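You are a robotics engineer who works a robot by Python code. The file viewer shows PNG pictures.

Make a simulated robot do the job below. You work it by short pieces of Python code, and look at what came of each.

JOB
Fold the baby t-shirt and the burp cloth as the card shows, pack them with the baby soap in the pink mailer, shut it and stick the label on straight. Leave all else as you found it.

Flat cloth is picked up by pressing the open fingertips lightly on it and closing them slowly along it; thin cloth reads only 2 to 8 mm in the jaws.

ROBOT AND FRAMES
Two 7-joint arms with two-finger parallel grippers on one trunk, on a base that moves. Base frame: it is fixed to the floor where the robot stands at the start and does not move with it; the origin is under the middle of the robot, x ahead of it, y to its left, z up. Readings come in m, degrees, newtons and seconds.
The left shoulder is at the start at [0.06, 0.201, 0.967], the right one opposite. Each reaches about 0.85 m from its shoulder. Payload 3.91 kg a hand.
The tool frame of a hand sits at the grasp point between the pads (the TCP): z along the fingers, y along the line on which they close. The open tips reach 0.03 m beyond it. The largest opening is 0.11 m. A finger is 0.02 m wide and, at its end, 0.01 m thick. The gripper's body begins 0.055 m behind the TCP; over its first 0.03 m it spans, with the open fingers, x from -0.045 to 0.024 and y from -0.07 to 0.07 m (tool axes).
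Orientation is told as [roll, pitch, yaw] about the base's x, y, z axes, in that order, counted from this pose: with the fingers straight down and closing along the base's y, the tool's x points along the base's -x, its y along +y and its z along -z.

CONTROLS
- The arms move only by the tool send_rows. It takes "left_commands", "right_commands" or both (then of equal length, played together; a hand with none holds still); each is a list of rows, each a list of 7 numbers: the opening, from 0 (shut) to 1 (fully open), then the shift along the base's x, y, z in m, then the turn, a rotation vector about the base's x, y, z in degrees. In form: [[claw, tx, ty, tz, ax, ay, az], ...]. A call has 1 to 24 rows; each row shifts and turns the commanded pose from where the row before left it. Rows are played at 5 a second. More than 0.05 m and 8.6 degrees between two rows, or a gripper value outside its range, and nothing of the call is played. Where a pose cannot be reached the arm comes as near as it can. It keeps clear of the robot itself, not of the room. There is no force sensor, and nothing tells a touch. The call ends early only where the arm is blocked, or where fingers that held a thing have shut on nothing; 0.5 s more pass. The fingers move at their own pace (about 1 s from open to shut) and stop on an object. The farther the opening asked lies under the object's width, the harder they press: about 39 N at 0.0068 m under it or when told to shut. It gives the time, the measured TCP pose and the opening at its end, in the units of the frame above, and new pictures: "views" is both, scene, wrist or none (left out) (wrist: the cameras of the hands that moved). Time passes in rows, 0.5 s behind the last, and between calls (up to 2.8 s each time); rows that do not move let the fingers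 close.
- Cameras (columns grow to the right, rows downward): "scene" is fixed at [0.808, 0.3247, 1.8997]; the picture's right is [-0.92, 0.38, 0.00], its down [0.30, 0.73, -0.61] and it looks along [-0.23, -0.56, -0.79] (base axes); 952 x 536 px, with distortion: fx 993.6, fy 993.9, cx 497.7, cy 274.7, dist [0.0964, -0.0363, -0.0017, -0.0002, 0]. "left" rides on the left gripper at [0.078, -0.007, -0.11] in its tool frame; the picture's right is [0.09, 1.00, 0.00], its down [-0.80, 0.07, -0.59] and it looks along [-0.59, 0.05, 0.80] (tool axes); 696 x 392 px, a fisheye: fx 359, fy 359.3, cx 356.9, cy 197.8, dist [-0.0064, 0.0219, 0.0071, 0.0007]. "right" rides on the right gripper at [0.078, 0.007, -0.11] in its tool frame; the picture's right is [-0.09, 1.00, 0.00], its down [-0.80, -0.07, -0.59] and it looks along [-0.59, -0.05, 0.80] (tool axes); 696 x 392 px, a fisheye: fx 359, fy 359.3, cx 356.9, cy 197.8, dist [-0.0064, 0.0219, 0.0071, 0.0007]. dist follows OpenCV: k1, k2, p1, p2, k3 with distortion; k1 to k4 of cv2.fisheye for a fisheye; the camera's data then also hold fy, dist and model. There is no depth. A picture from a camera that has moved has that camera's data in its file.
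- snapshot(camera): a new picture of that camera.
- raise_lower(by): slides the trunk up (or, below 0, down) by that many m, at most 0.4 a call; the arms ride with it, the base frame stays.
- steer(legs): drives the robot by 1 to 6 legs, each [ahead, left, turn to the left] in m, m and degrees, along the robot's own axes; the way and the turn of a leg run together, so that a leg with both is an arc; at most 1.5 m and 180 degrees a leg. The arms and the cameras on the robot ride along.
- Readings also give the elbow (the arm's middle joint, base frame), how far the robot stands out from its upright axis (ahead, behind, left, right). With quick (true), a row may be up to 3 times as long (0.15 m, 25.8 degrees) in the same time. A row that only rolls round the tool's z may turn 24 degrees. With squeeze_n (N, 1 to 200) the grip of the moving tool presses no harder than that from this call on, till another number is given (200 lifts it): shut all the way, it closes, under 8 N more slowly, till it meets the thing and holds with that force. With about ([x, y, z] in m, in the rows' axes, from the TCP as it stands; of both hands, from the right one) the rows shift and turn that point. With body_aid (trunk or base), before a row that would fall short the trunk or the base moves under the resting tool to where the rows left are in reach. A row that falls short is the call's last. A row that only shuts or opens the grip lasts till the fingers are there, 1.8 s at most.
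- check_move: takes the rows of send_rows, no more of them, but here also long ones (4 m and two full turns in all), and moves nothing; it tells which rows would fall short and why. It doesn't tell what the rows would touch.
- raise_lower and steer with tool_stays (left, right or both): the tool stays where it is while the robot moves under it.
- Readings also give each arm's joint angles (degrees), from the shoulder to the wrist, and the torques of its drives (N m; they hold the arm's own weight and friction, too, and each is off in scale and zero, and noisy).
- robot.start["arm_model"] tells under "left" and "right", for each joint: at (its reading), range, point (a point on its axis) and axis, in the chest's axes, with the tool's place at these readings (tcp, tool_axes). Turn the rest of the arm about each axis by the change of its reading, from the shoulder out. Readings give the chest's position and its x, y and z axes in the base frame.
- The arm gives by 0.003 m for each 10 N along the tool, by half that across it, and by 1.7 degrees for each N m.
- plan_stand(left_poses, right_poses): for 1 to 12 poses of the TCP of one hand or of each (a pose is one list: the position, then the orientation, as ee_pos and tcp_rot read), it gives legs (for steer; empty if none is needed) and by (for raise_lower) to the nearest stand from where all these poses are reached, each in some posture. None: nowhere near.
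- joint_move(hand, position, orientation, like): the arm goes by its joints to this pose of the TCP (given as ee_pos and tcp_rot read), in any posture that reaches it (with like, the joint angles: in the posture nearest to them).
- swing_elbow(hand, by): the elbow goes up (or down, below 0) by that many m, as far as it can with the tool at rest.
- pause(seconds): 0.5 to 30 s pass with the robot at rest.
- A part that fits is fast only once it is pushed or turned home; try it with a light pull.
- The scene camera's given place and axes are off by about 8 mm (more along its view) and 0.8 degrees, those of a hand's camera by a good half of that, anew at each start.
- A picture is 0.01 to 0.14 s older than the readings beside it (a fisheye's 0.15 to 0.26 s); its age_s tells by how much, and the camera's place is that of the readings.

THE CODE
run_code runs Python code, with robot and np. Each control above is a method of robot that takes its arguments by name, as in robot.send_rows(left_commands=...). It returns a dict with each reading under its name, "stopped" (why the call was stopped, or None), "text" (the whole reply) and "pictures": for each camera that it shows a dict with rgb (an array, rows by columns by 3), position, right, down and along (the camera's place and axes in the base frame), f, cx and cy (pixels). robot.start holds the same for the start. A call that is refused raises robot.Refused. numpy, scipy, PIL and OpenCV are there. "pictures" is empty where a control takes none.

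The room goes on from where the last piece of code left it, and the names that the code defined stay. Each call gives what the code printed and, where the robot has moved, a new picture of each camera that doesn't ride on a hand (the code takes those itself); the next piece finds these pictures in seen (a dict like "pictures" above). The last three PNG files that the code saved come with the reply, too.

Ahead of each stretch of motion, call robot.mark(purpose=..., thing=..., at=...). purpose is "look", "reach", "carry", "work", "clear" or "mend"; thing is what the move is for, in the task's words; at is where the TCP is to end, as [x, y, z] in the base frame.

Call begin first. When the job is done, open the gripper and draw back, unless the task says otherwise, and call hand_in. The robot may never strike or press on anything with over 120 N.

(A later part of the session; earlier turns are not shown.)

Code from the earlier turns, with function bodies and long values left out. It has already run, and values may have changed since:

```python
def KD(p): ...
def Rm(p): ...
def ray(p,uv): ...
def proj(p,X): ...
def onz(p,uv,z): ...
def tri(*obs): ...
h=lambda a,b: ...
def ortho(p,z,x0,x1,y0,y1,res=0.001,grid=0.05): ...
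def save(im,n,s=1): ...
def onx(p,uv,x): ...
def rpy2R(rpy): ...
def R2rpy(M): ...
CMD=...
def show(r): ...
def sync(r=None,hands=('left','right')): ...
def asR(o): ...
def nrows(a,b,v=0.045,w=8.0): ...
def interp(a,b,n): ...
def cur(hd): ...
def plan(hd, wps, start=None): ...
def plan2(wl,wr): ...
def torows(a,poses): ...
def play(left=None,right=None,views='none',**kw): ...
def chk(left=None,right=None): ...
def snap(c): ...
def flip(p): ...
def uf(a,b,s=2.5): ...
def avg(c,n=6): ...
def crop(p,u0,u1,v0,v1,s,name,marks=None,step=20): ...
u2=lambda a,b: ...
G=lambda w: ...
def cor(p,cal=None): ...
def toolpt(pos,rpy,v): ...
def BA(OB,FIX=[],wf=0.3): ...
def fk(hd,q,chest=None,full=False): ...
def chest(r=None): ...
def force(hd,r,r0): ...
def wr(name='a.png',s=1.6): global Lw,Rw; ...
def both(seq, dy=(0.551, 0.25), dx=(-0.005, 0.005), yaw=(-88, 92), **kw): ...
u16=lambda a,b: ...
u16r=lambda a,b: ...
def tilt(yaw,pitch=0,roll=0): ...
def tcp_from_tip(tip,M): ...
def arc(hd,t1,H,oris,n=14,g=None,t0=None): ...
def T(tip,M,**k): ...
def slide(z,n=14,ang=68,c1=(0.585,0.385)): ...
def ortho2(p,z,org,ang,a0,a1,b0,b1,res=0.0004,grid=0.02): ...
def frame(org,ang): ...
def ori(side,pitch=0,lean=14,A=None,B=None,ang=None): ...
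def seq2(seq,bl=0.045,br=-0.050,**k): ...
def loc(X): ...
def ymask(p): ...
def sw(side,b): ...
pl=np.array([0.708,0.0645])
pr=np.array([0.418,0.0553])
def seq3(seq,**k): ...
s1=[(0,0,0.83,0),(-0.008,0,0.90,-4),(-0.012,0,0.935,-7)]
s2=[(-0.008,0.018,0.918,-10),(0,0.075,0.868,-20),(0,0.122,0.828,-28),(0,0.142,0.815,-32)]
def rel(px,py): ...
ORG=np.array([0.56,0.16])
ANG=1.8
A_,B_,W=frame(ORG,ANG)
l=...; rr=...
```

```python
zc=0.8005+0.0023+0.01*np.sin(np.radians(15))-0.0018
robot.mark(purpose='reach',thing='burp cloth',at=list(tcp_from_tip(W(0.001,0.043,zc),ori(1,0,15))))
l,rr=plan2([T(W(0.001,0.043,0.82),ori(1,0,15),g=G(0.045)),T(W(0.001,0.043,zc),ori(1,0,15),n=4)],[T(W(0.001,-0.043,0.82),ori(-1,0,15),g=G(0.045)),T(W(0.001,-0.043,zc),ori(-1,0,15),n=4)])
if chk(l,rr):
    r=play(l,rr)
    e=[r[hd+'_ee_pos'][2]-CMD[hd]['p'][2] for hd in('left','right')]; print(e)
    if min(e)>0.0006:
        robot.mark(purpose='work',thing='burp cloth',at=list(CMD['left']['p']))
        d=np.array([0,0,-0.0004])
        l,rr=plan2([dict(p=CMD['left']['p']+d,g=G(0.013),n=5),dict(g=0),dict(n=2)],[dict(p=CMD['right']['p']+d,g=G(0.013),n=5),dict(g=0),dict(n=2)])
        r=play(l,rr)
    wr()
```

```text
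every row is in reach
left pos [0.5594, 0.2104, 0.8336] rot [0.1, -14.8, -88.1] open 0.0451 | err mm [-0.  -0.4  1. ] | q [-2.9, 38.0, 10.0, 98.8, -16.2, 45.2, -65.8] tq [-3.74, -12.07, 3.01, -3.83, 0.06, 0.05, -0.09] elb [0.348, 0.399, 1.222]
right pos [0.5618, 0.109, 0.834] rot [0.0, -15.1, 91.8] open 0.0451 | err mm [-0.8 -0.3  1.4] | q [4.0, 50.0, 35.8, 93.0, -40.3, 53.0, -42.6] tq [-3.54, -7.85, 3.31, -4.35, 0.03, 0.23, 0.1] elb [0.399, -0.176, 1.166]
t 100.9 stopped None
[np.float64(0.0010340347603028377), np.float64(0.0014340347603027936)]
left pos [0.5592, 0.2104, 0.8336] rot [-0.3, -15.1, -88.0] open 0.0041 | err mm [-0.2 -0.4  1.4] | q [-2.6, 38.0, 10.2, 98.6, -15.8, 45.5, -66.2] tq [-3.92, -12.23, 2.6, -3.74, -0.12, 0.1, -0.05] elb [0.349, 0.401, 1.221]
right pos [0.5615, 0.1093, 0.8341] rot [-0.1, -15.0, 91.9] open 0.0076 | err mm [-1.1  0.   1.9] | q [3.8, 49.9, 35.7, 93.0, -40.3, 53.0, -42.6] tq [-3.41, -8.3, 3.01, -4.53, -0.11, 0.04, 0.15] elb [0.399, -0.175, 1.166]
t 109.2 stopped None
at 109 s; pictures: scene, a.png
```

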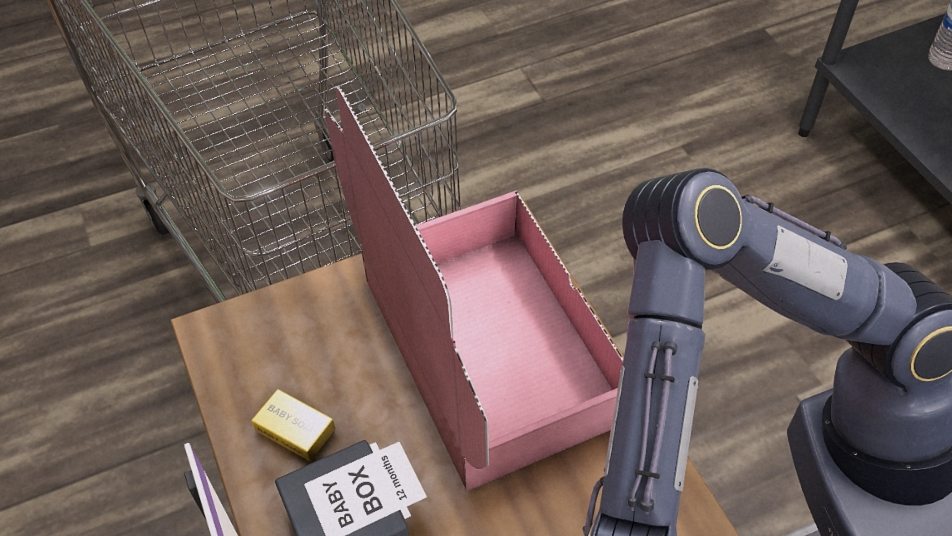

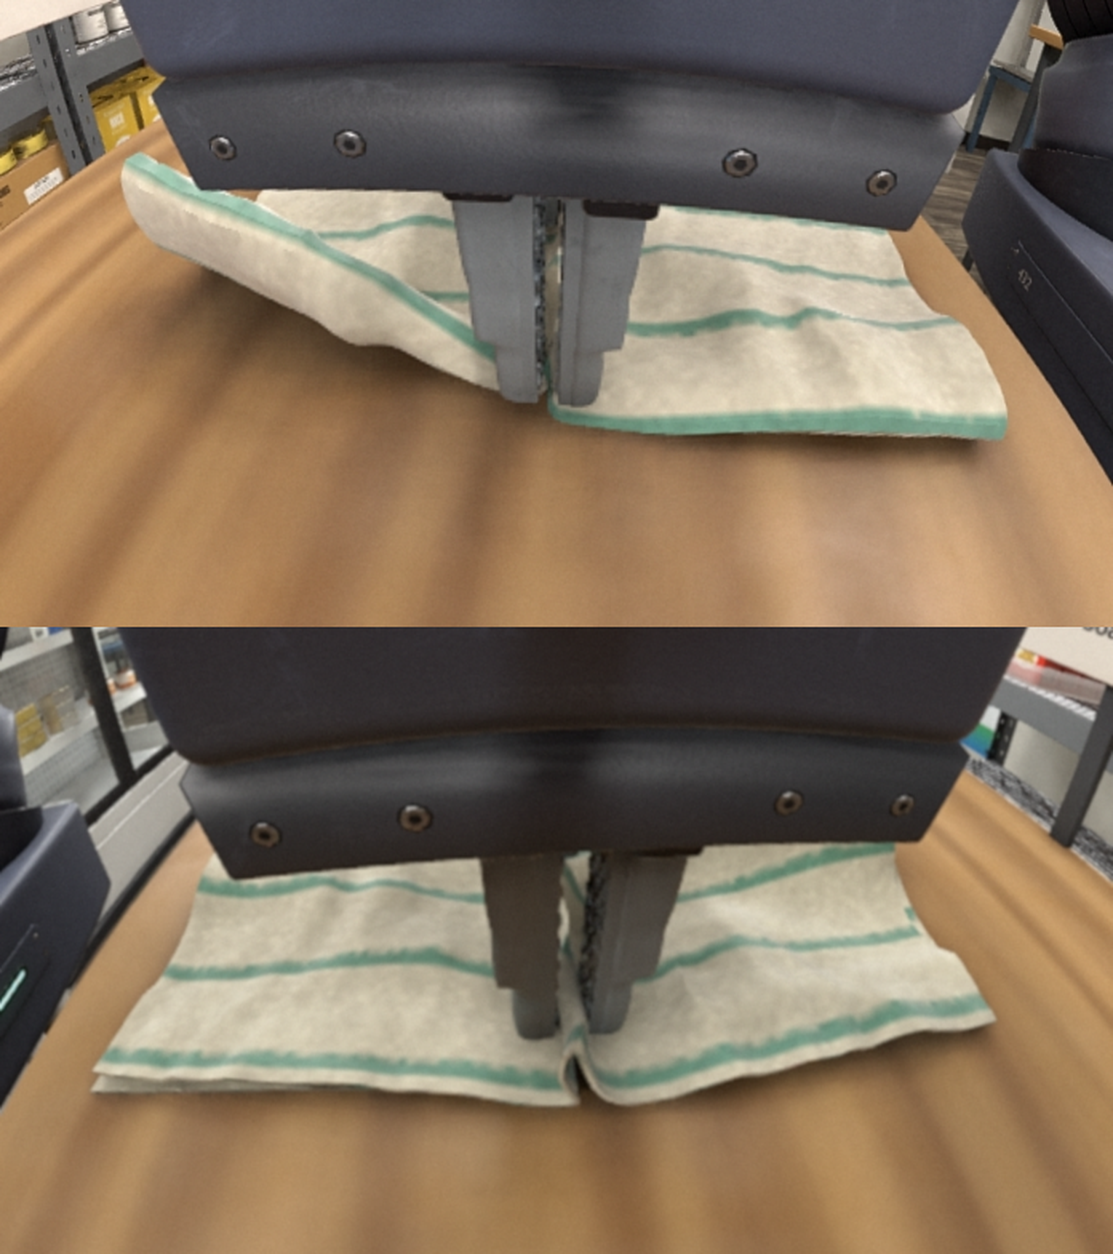

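```python
save(np.vstack([flip(Lw)[80:300,60:420],flip(Rw)[130:350,180:540]]),'b.png',3)
robot.mark(purpose='work',thing='burp cloth',at=list(tcp_from_tip(W(-0.03,0.043,1.0),ori(1,0,15))))
l,rr=plan2([T(W(0.001,0.044,0.84),ori(1,0,15),v=0.015),T(W(0.0,0.0445,0.94),ori(1,0,15),v=0.025),T(W(-0.03,0.0445,1.0),ori(1,0,15),v=0.025)],
           [T(W(0.001,-0.044,0.84),ori(-1,0,15),v=0.015),T(W(0.0,-0.0445,0.94),ori(-1,0,15),v=0.025),T(W(-0.03,-0.0445,1.0),ori(-1,0,15),v=0.025)])
if chk(l,rr):
    r=play(l,rr); wr()
```

```text
every row is in reach
left pos [0.5283, 0.2105, 1.0296] rot [-0.1, -15.0, -88.0] open 0.0024 | err mm [-0.1 -0.8  0.6] | q [-8.4, 19.7, 15.4, 88.2, -10.4, 74.5, -62.2] tq [-2.52, -10.87, 2.38, -6.27, -0.29, 0.36, -0.05] elb [0.253, 0.411, 1.273]
right pos [0.5315, 0.1066, 1.0294] rot [-0.1, -15.1, 91.8] open 0.0073 | err mm [-0.2 -0.2  0.4] | q [0.3, 33.3, 45.5, 82.6, -27.3, 78.1, -43.9] tq [-2.59, -7.7, 3.01, -7.62, -0.11, 0.57, 0.11] elb [0.327, -0.183, 1.233]
t 111.9 stopped None
at 112 s; pictures: scene, b.png, a.png
```

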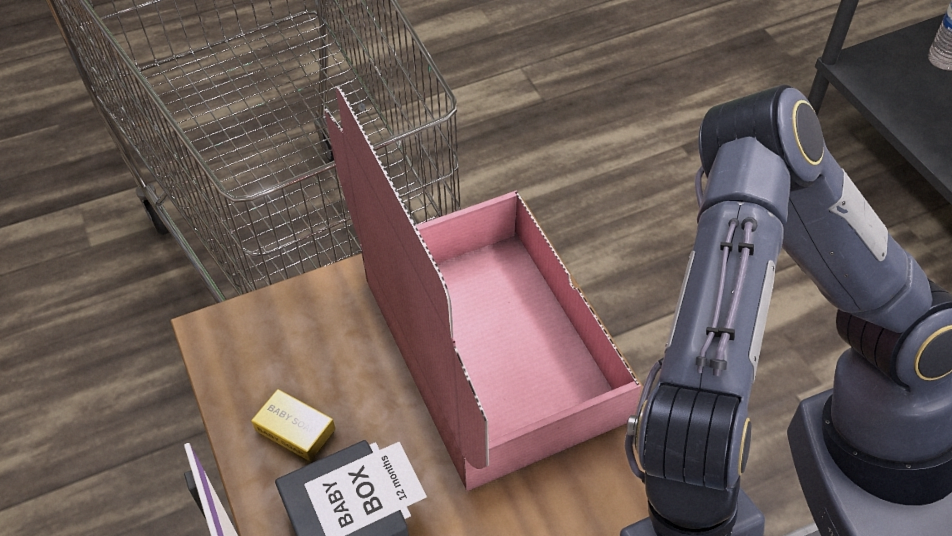

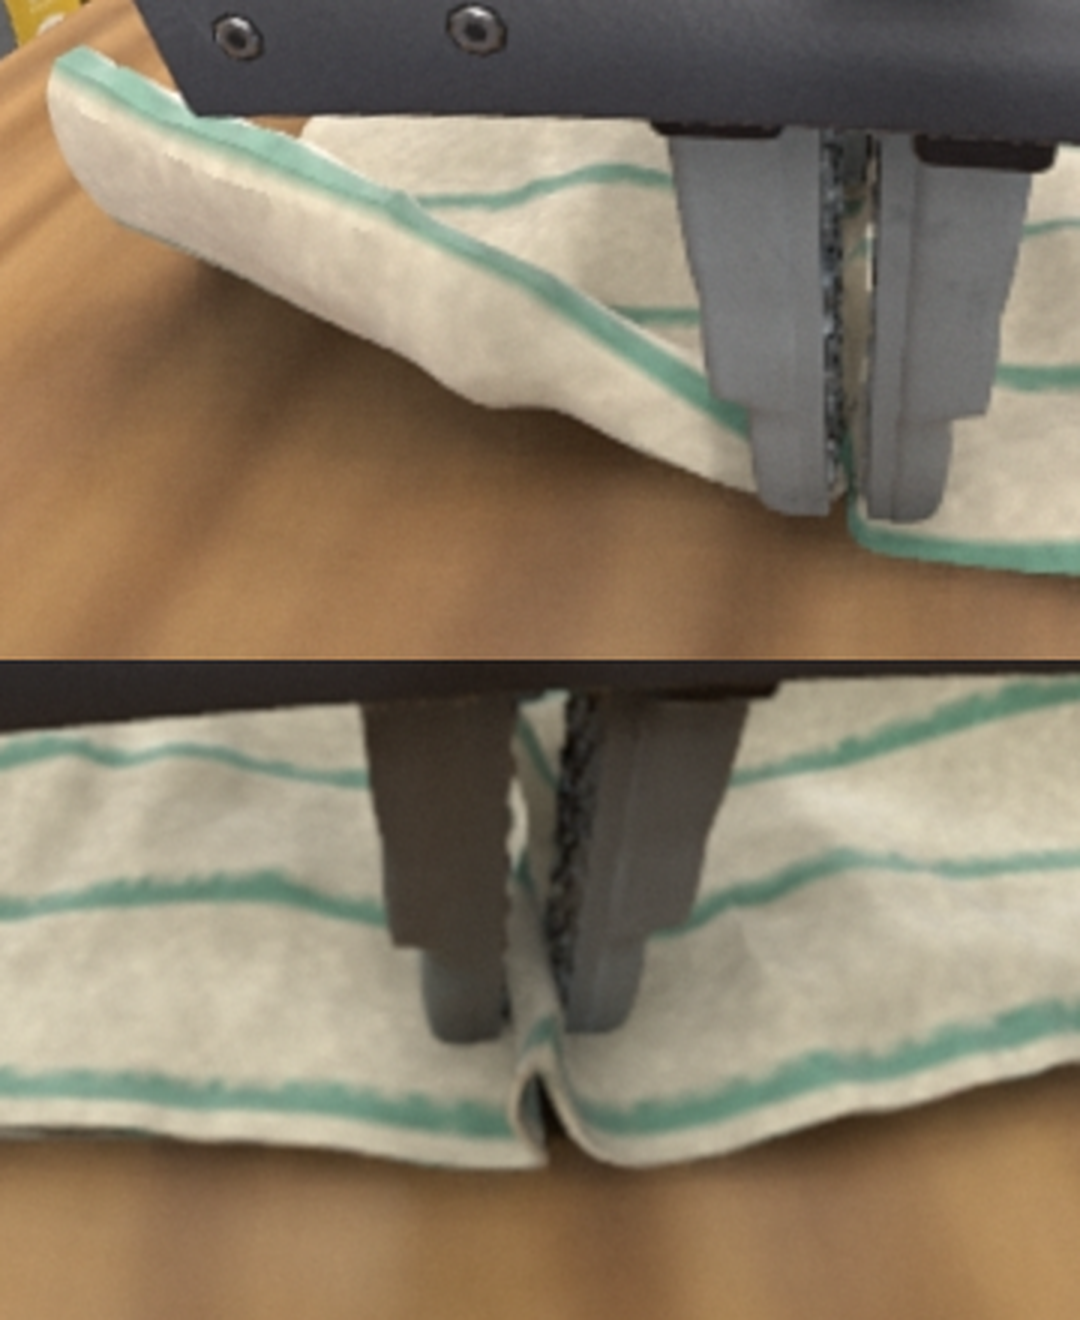

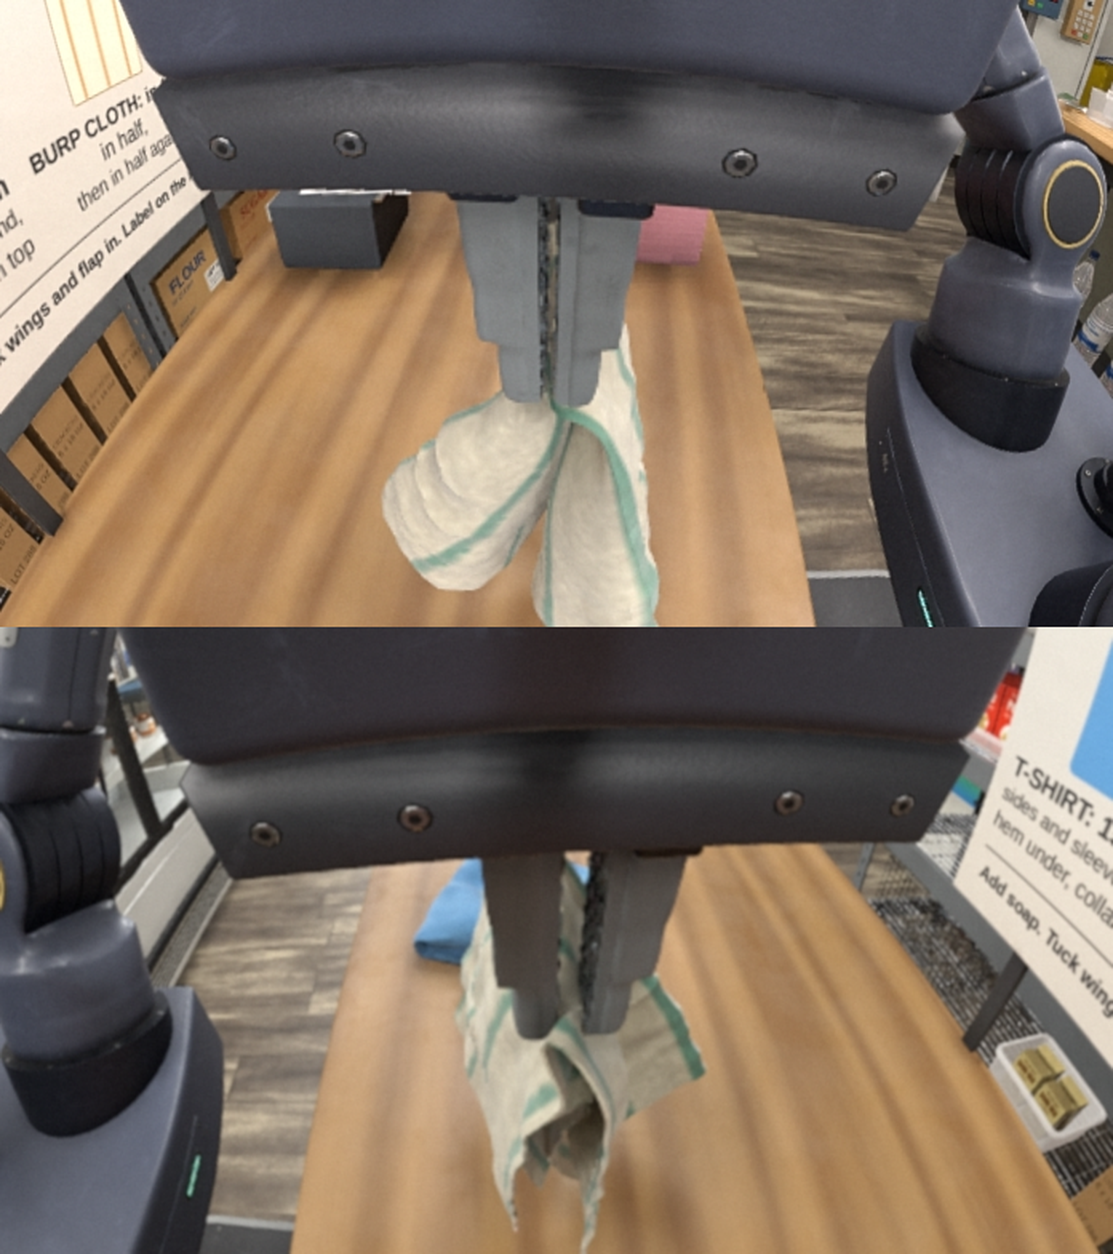

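```python
def seq4(seq,bl=0.0445,br=-0.0445,lean=15,**k):
    return plan2([T(W(a,bl,z),ori(1,pt,lean),**k) for a,z,pt in seq],[T(W(a,br,z),ori(-1,pt,lean),**k) for a,z,pt in seq])
robot.mark(purpose='work',thing='burp cloth',at=list(tcp_from_tip(W(-0.085,0.0445,0.82),ori(1,-28,15))))
l,rr=seq4([(0.04,0.985,-4),(0.075,0.968,-8),(0.058,0.945,-11),(-0.005,0.89,-18),(-0.062,0.838,-25),(-0.088,0.821,-28)],v=0.018)
if chk(l,rr):
    r=play(l,rr); wr()
```

```text
every row is in reach
left pos [0.4565, 0.2077, 0.8467] rot [28.4, -13.2, -95.2] open 0.0024 | err mm [-0.3 -1.3  0.1] | q [-54.5, 24.5, -40.4, 137.8, -60.3, -3.4, -15.7] tq [-1.43, -4.74, 0.16, -3.62, -0.05, 0.17, -0.12] elb [0.222, 0.316, 1.296]
right pos [0.4594, 0.1048, 0.847] rot [-28.7, -13.1, 99.2] open 0.0076 | err mm [-0.7  0.2  0.4] | q [-15.6, 29.5, 19.5, 131.4, -95.1, 24.5, 21.0] tq [-1.68, -5.18, 1.78, -4.86, -0.02, 0.6, 0.12] elb [0.301, -0.144, 1.259]
t 116.6 stopped None
at 117 s; pictures: scene, a.png
```

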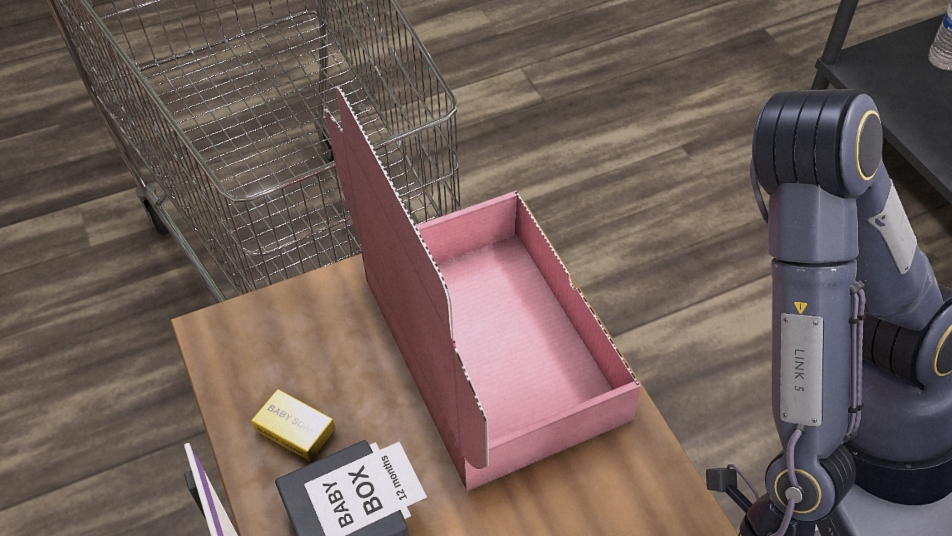

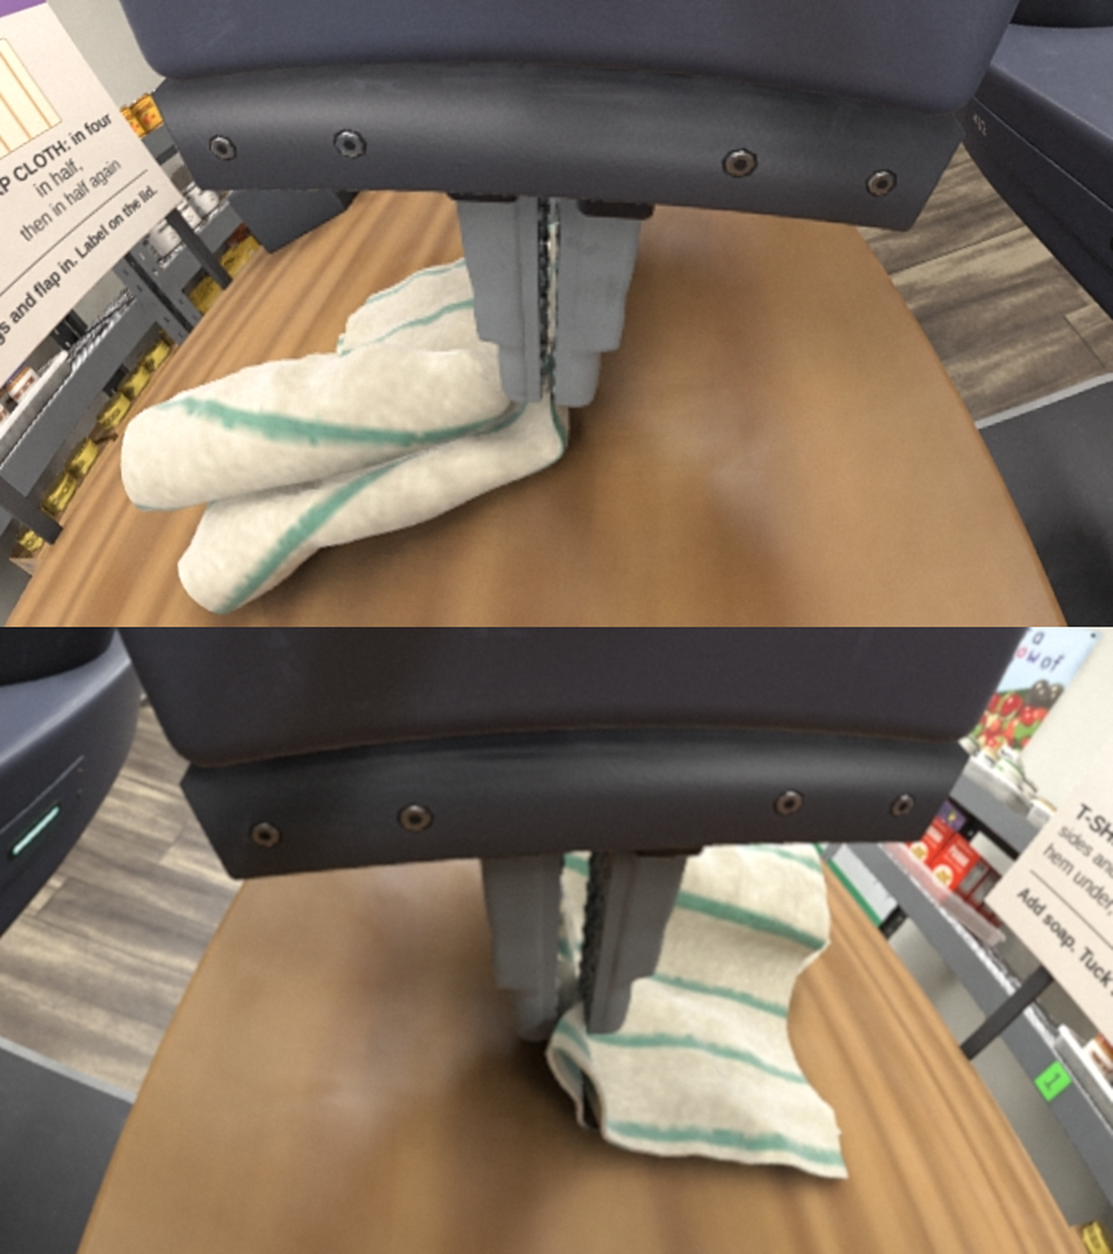

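```python
robot.mark(purpose='clear',thing='burp cloth',at=list(tcp_from_tip(W(-0.04,0.06,0.92),ori(1,0,12))))
def sw(side,b):
    return [T(W(-0.094,b,0.826),ori(side,-24,15),g=G(0.034),n=3),T(W(-0.112,b,0.824),ori(side,-14,15),n=3),T(W(-0.135,b,0.825),ori(side,-4,15),n=3),T(W(-0.137,b,0.87),ori(side,0,15),n=2),T(W(-0.04,b+0.02*side,0.92),ori(side,0,12),g=G(0.05))]
l,rr=plan2(sw(1,0.0445),sw(-1,-0.0445))
if chk(l,rr):
    r=play(l,rr); wr()
    save(np.hstack([ortho2(cor(Lw),0.81,ORG,ANG,-0.16,0.12,-0.11,0.11,0.0004),ortho2(cor(Rw),0.81,ORG,ANG,-0.16,0.12,-0.11,0.11,0.0004)]),'b.png')
```

```text
every row is in reach
left pos [0.5177, 0.2295, 0.9501] rot [-0.1, -12.1, -88.1] open 0.0502 | err mm [-0.1  0.1  0.8] | q [-2.7, 21.5, 16.7, 99.8, -15.5, 62.6, -62.3] tq [-3.75, -10.48, 3.05, -5.21, 0.0, -0.08, 0.01] elb [0.264, 0.42, 1.265]
right pos [0.5209, 0.0872, 0.9495] rot [0.3, -12.1, 91.7] open 0.0505 | err mm [-1.3 -0.8  0.2] | q [4.1, 34.5, 42.5, 94.6, -31.5, 67.4, -43.0] tq [-3.65, -7.59, 3.84, -6.37, 0.12, -0.22, 0.2] elb [0.332, -0.193, 1.224]
t 120.0 stopped None
at 120 s; pictures: scene, a.png, b.png
```

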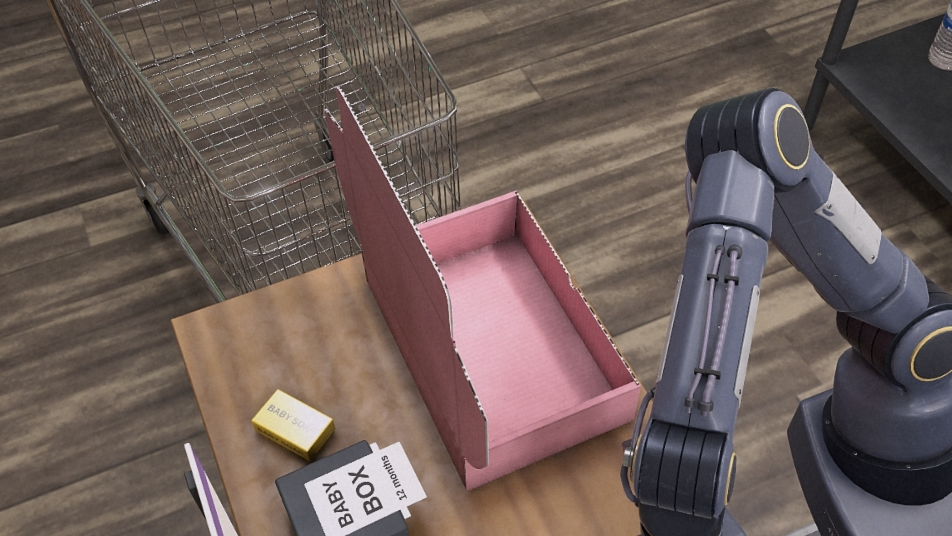

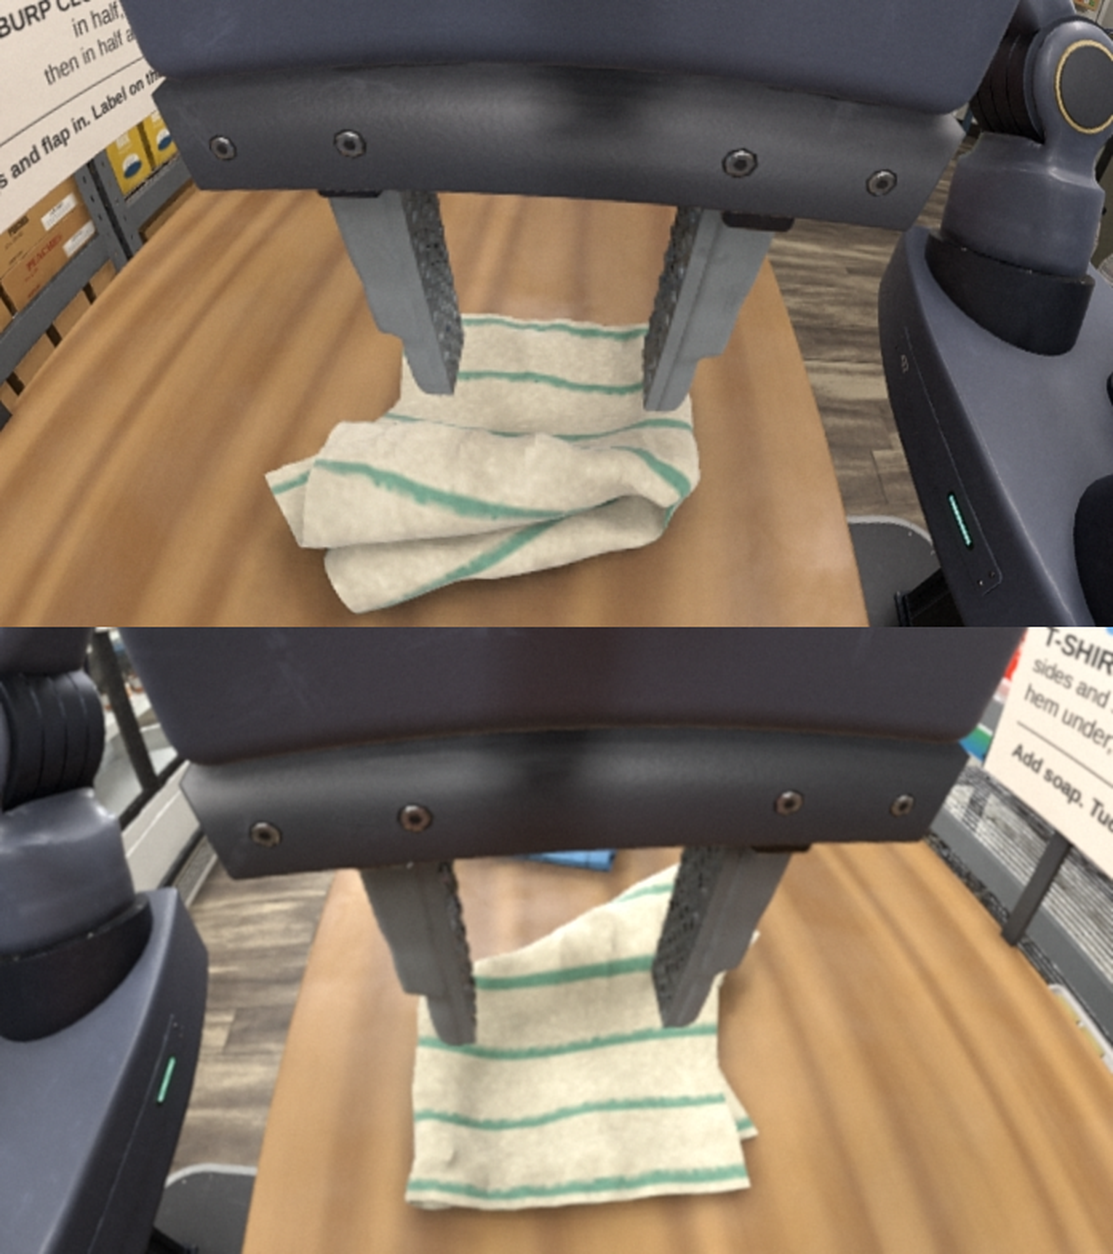

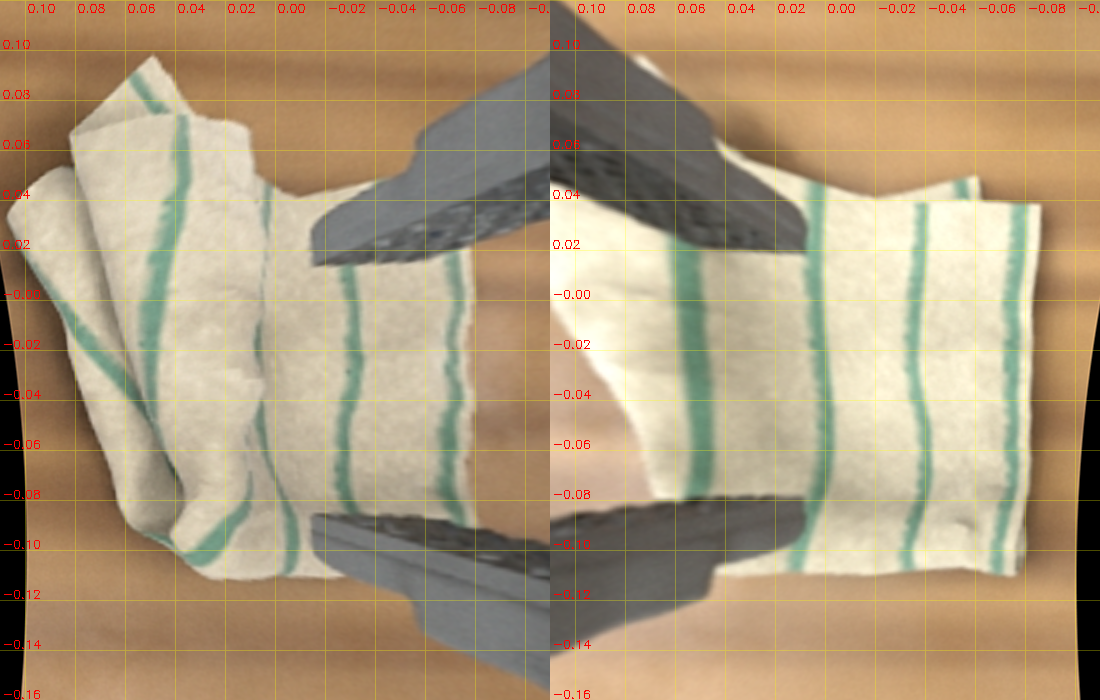

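```python
print('C1',loc(onz(cor(Rw),u16r(748,1188),0.806)),'C2',loc(onz(cor(Rw),u16r(757,1136),0.802)))
Mr=ori(-1,0,0)
robot.mark(purpose='mend',thing='burp cloth',at=list(tcp_from_tip(W(0.02,-0.074,0.8005),Mr)))
l,rr=plan2([T(W(0.02,0.11,0.93),ori(1,0,10,ang=ANG+25),g=G(0.04)),T(W(0.05,0.10,0.93),ori(1,0,12,ang=ANG+45),g=G(0.035),n=2),dict(n=3)],
           [T(W(0.02,-0.074,0.84),Mr,g=G(0.03)),T(W(0.02,-0.074,0.812),Mr,n=2),T(W(0.02,-0.074,0.8003),Mr,n=3)])
if chk(l,rr):
    r=play(l,rr); wr()
```

```text
C1 [ 0.0387 -0.0851  0.806 ] C2 [ 0.0523 -0.0582  0.802 ]
every row is in reach
left pos [0.606, 0.2675, 0.9591] rot [-8.5, -8.5, -42.5] open 0.0362 | err mm [-0.6 -0.3 -0.2] | q [-5.0, 31.3, 6.4, 79.4, -12.0, 70.8, -28.7] tq [-4.43, -13.08, 3.21, -5.58, 0.12, -0.02, -0.09] elb [0.316, 0.403, 1.244]
right pos [0.5813, 0.0869, 0.8322] rot [0.2, 0.1, 91.9] open 0.0305 | err mm [-1.   0.2  1.9] | q [-3.5, 52.4, 30.7, 85.8, -47.1, 65.9, -38.8] tq [-4.19, -8.24, 3.05, -4.2, -0.03, 0.06, 0.21] elb [0.408, -0.14, 1.166]
t 122.2 stopped None
at 122 s; pictures: scene, a.png
```

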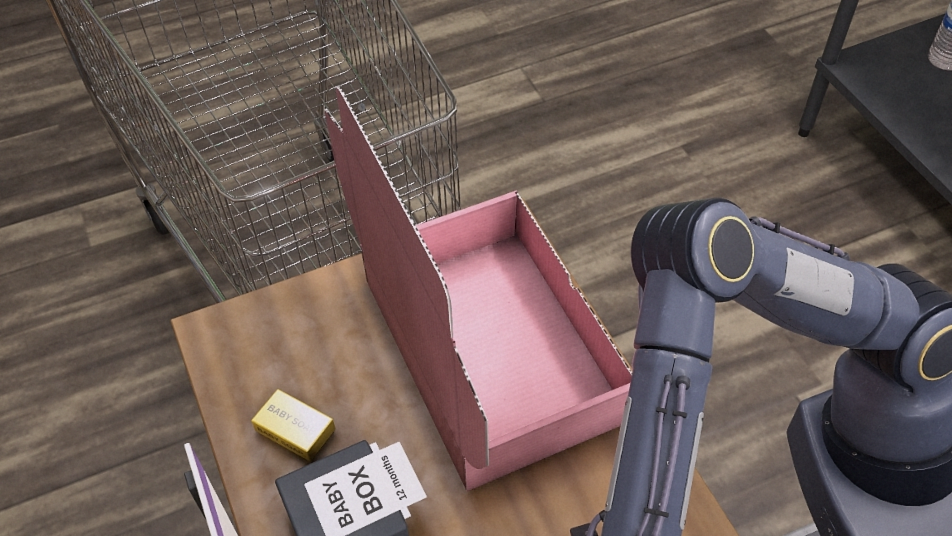

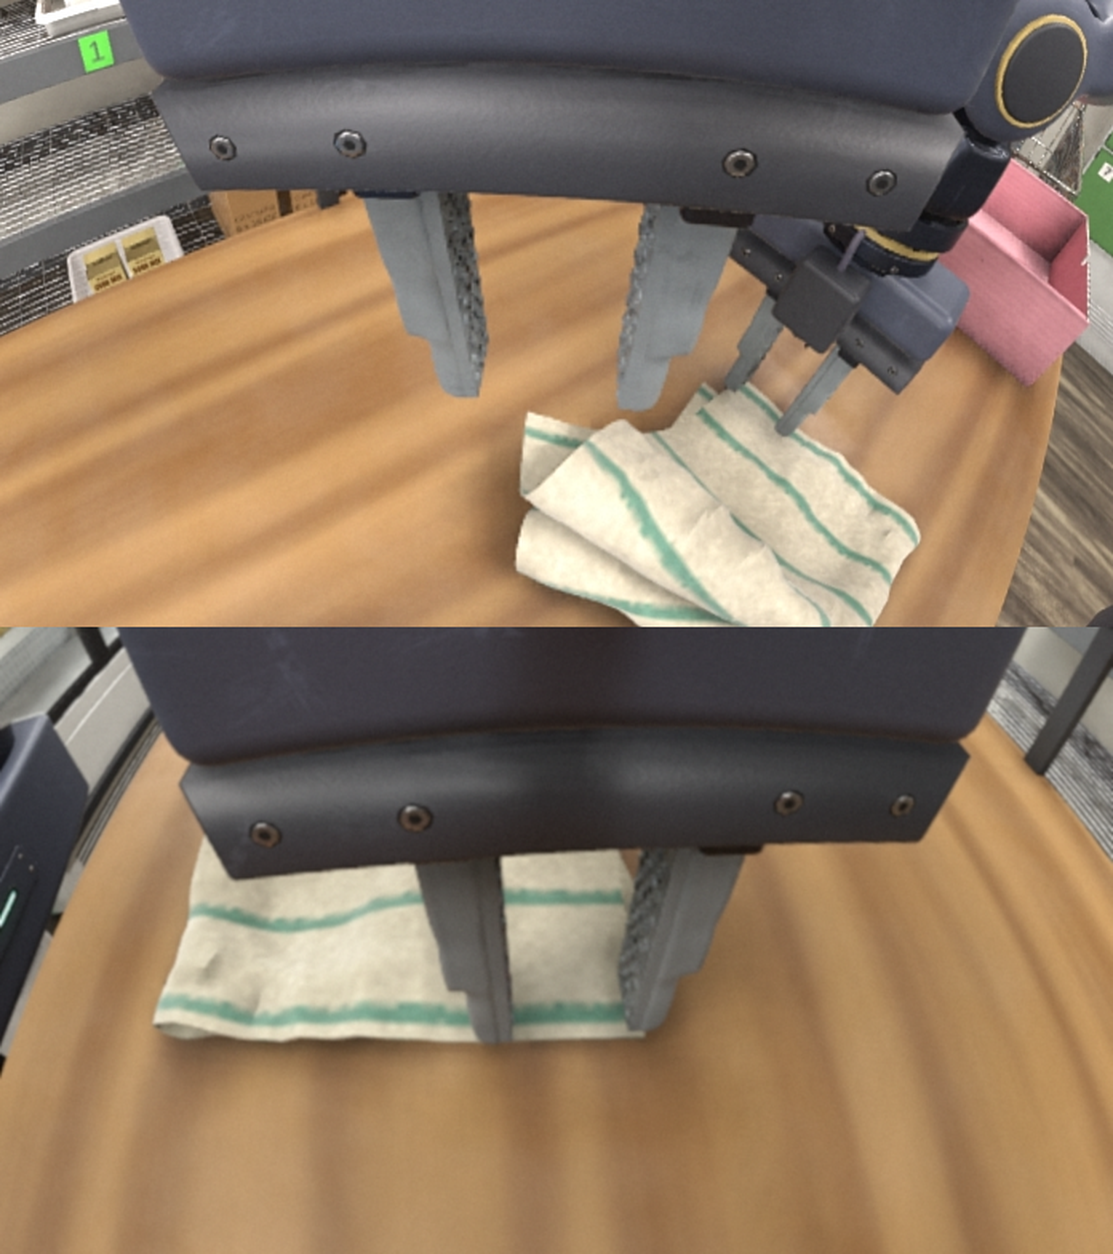

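```python
Mr=ori(-1,1.2,0)
rr=plan('right',[T(W(0.02,-0.074,0.8002),Mr),T(W(0.0115,-0.074,0.8002),Mr,g=G(0.013),n=5),T(W(0.007,-0.074,0.8003),Mr,g=0),dict(n=3)])
r=play(right=rr); wr()
```

```text
left pos [0.606, 0.2675, 0.959] rot [-8.5, -8.5, -42.6] open 0.0362 | err mm [-0.6 -0.3 -0.3] | q [-5.0, 31.3, 6.4, 79.4, -12.0, 70.8, -28.8] tq [-4.67, -13.14, 3.09, -5.74, 0.13, 0.04, -0.04] elb [0.316, 0.403, 1.243]
right pos [0.5702, 0.0863, 0.8323] rot [1.2, 0.1, 91.6] open 0.0027 | err mm [0.3 0.  2. ] | q [-3.3, 51.5, 30.8, 87.7, -46.2, 65.8, -38.1] tq [-4.18, -8.2, 3.31, -3.71, 0.23, 0.42, 0.15] elb [0.405, -0.142, 1.17]
t 124.3 stopped None
at 124 s; pictures: scene, a.png
```

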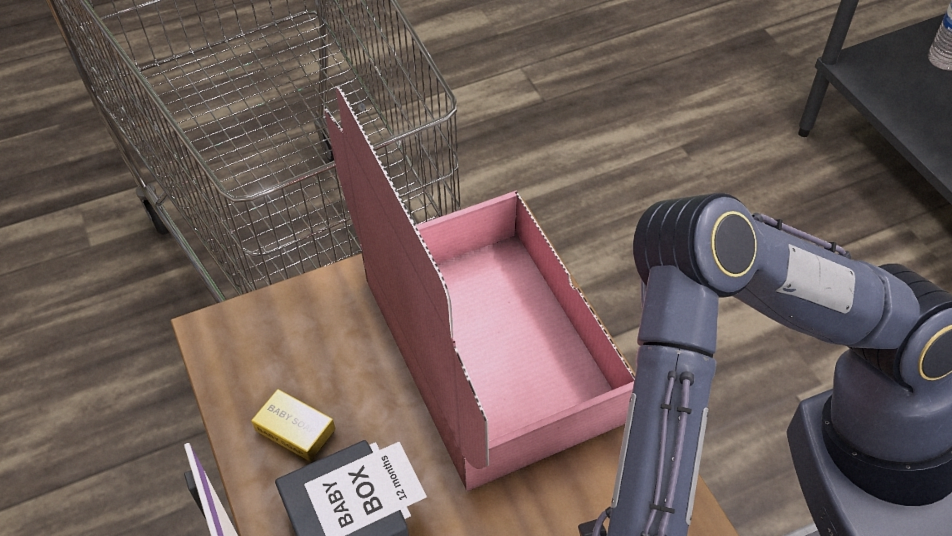

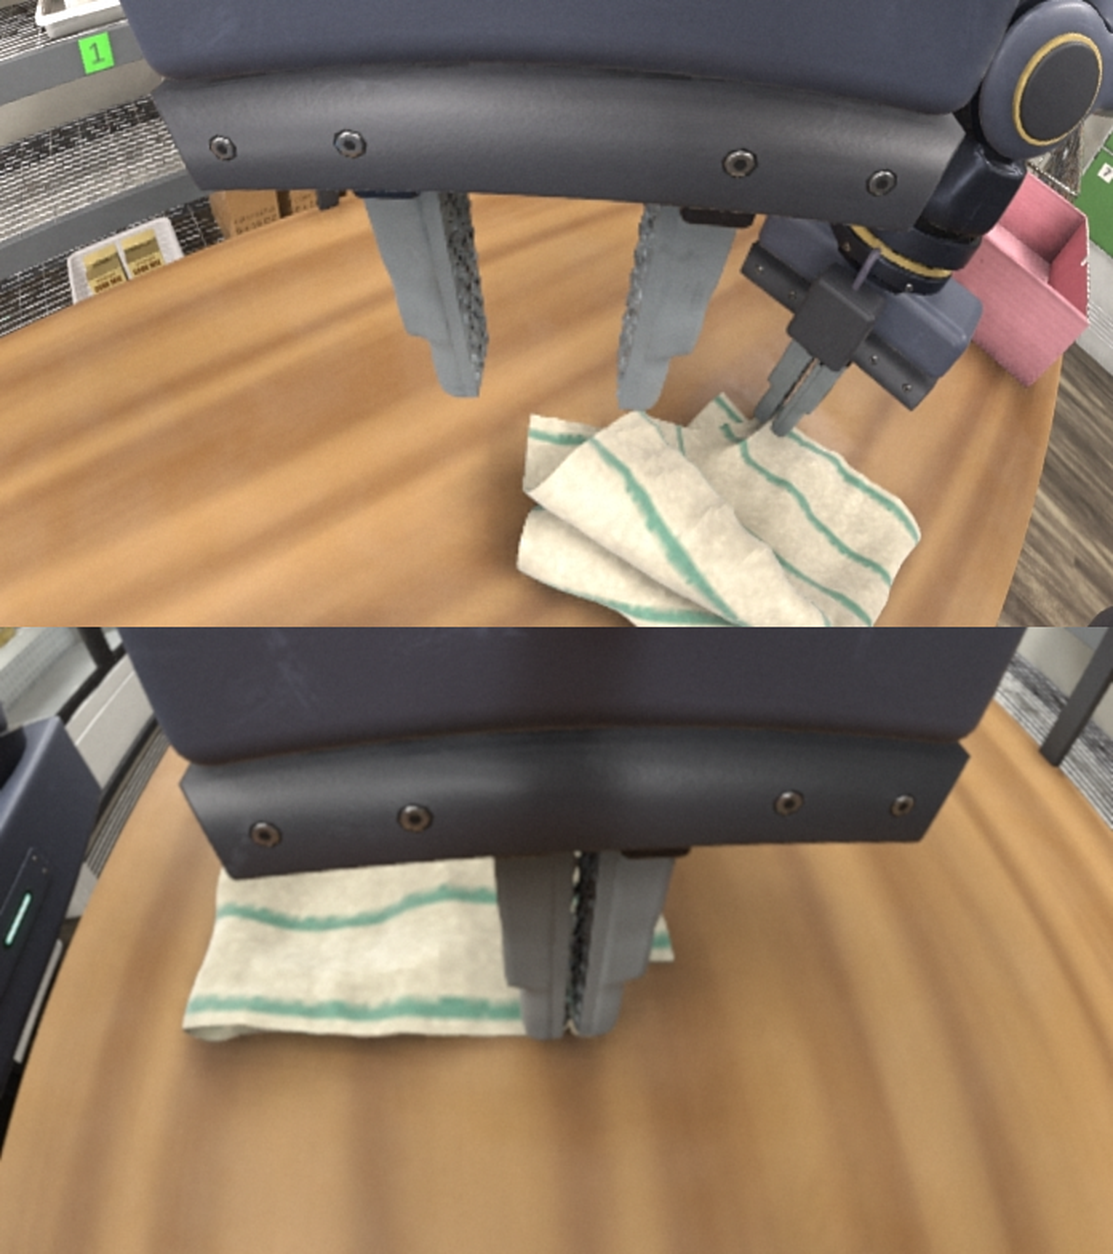

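```python
Mr=ori(-1,0,0)
robot.mark(purpose='mend',thing='burp cloth',at=list(tcp_from_tip(W(-0.165,-0.085,0.925),Mr)))
l,rr=plan2([dict(n=2),dict(n=2),T(W(0.05,0.07,0.93),ori(1,0,8,ang=ANG+65),g=G(0.035)),T(W(0.04,-0.02,0.92),tilt(2),g=G(0.03))],
           [T(W(0.0,-0.076,0.835),Mr,v=0.02),T(W(-0.04,-0.08,0.885),Mr,v=0.022),T(W(-0.10,-0.085,0.92),Mr,v=0.022),T(W(-0.165,-0.085,0.925),Mr,v=0.022)])
if chk(l,rr):
    r=play(l,rr); wr()
```

```text
every row is in reach
left pos [0.6001, 0.1409, 0.9499] rot [0.0, 0.1, 2.1] open 0.0302 | err mm [-0.5 -0.4 -0.1] | q [-29.8, 42.9, -5.2, 72.1, -15.0, 74.6, 33.0] tq [-4.61, -13.82, 1.84, -5.74, -0.07, 0.04, -0.06] elb [0.34, 0.296, 1.239]
right pos [0.397, 0.0696, 0.9551] rot [0.0, 0.0, 91.6] open 0.0027 | err mm [-0.8 -0.3  0.1] | q [-3.4, 19.8, 43.5, 114.0, -29.0, 69.8, -30.0] tq [-2.19, -4.49, 2.49, -7.37, 0.07, 0.14, 0.15] elb [0.256, -0.188, 1.269]
t 128.0 stopped None
at 128 s; pictures: scene, a.png
```

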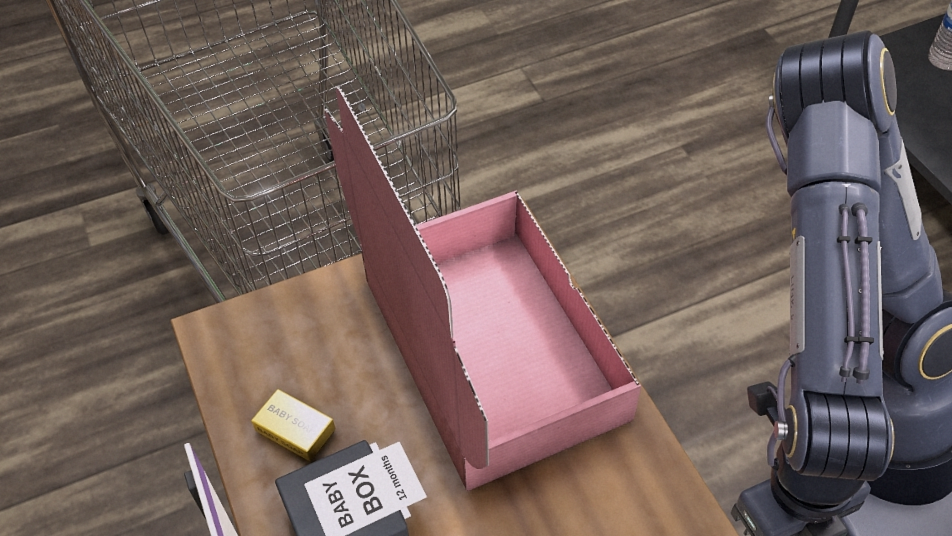

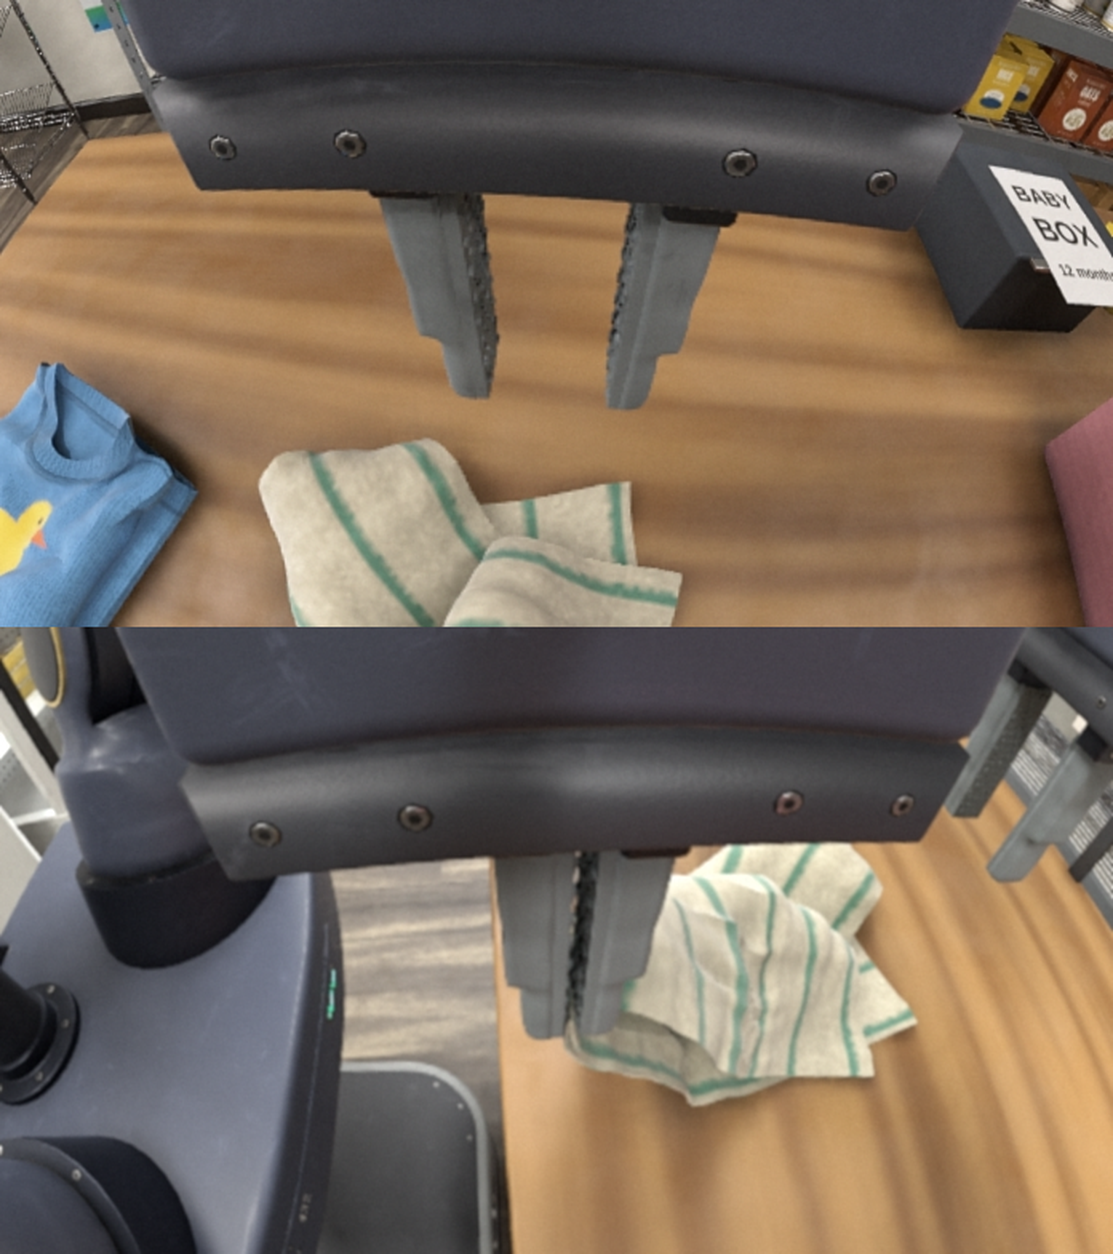

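```python
print('C2',tri((cor(Lw),u16(630,482)),(cor(Rw),u16r(917,1022))))
print('C3',tri((cor(Lw),u16(682,573)),(cor(Rw),u16r(872,1077))))
save(np.hstack([ortho(cor(Lw),0.803,0.5,0.68,0.02,0.3,0.0004,0.02),ortho(cor(Rw),0.803,0.5,0.68,0.02,0.3,0.0004,0.02)]),'b.png')
```

```text
C2 (array([0.6131, 0.1051, 0.8039]), [0.0006, 0.0006])
C3 (array([0.5722, 0.078 , 0.799 ]), [0.0008, 0.0008])
at 128 s; pictures: b.png
```

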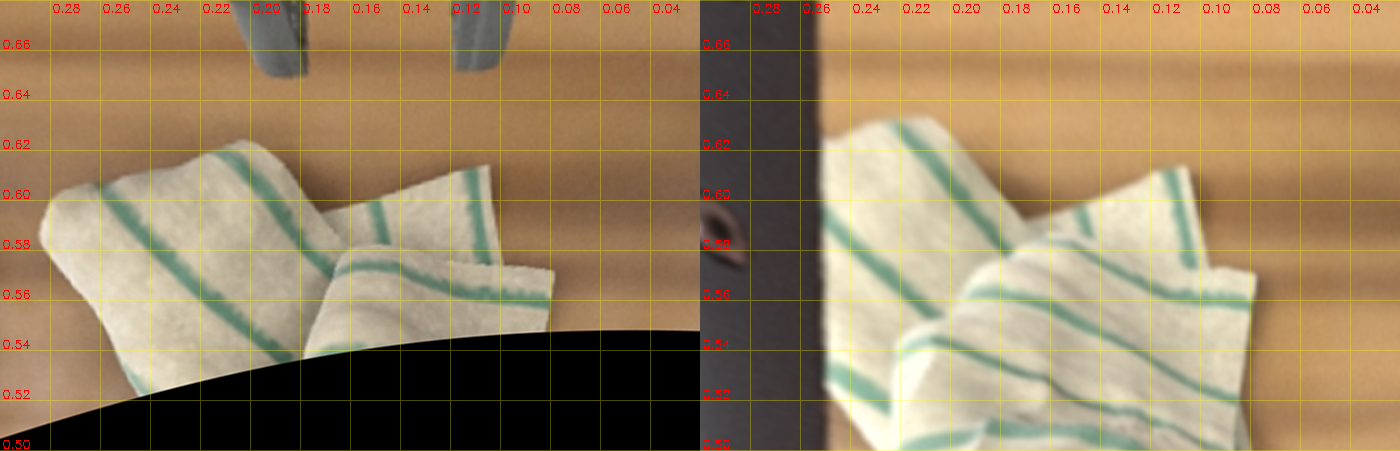

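```python
Ml=tilt(8)
robot.mark(purpose='mend',thing='burp cloth',at=[0.596,0.136,0.8303])
l=plan('left',[dict(p=[0.596,0.124,0.86],o=Ml,g=G(0.03)),dict(p=[0.596,0.124,0.838],n=2),dict(p=[0.596,0.124,0.8302],n=3)])
if chk(l):
    r=play(l)
    if r['left_ee_pos'][2]>0.8308:
        l=plan('left',[dict(p=[0.5948,0.1324,0.8301],g=G(0.013),n=5),dict(p=[0.5942,0.137,0.8302],g=0),dict(n=3)])
        r=play(l)
    wr()
```

```text
every row is in reach
left pos [0.5951, 0.1239, 0.8318] rot [0.1, 0.1, 8.1] open 0.0302 | err mm [-0.9 -0.1  1.6] | q [-29.0, 52.1, -7.4, 80.2, -14.8, 57.2, 41.2] tq [-4.42, -12.78, 1.37, -3.96, -0.12, -0.11, 0.01] elb [0.374, 0.268, 1.207]
right pos [0.3969, 0.0695, 0.9552] rot [0.0, 0.0, 91.6] open 0.0027 | err mm [-0.9 -0.4  0.2] | q [-3.4, 19.8, 43.5, 114.0, -29.0, 69.8, -30.0] tq [-2.19, -4.44, 2.51, -7.21, 0.07, 0.09, 0.15] elb [0.256, -0.188, 1.269]
t 129.8 stopped None
left pos [0.594, 0.1367, 0.8319] rot [-0.2, 0.2, 8.3] open 0.0 | err mm [-0.2 -0.3  1.7] | q [-27.9, 50.8, -7.5, 81.8, -14.9, 56.4, 40.2] tq [-3.57, -12.9, 0.89, -4.4, -0.29, 0.21, -0.06] elb [0.372, 0.276, 1.21]
right pos [0.3969, 0.0695, 0.9551] rot [0.0, 0.0, 91.6] open 0.0027 | err mm [-0.9 -0.4  0.1] | q [-3.4, 19.9, 43.5, 114.0, -29.1, 69.8, -30.0] tq [-2.3, -4.45, 2.53, -7.36, 0.08, 0.13, 0.17] elb [0.256, -0.188, 1.269]
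t 131.7 stopped None
at 132 s; pictures: scene, a.png
```

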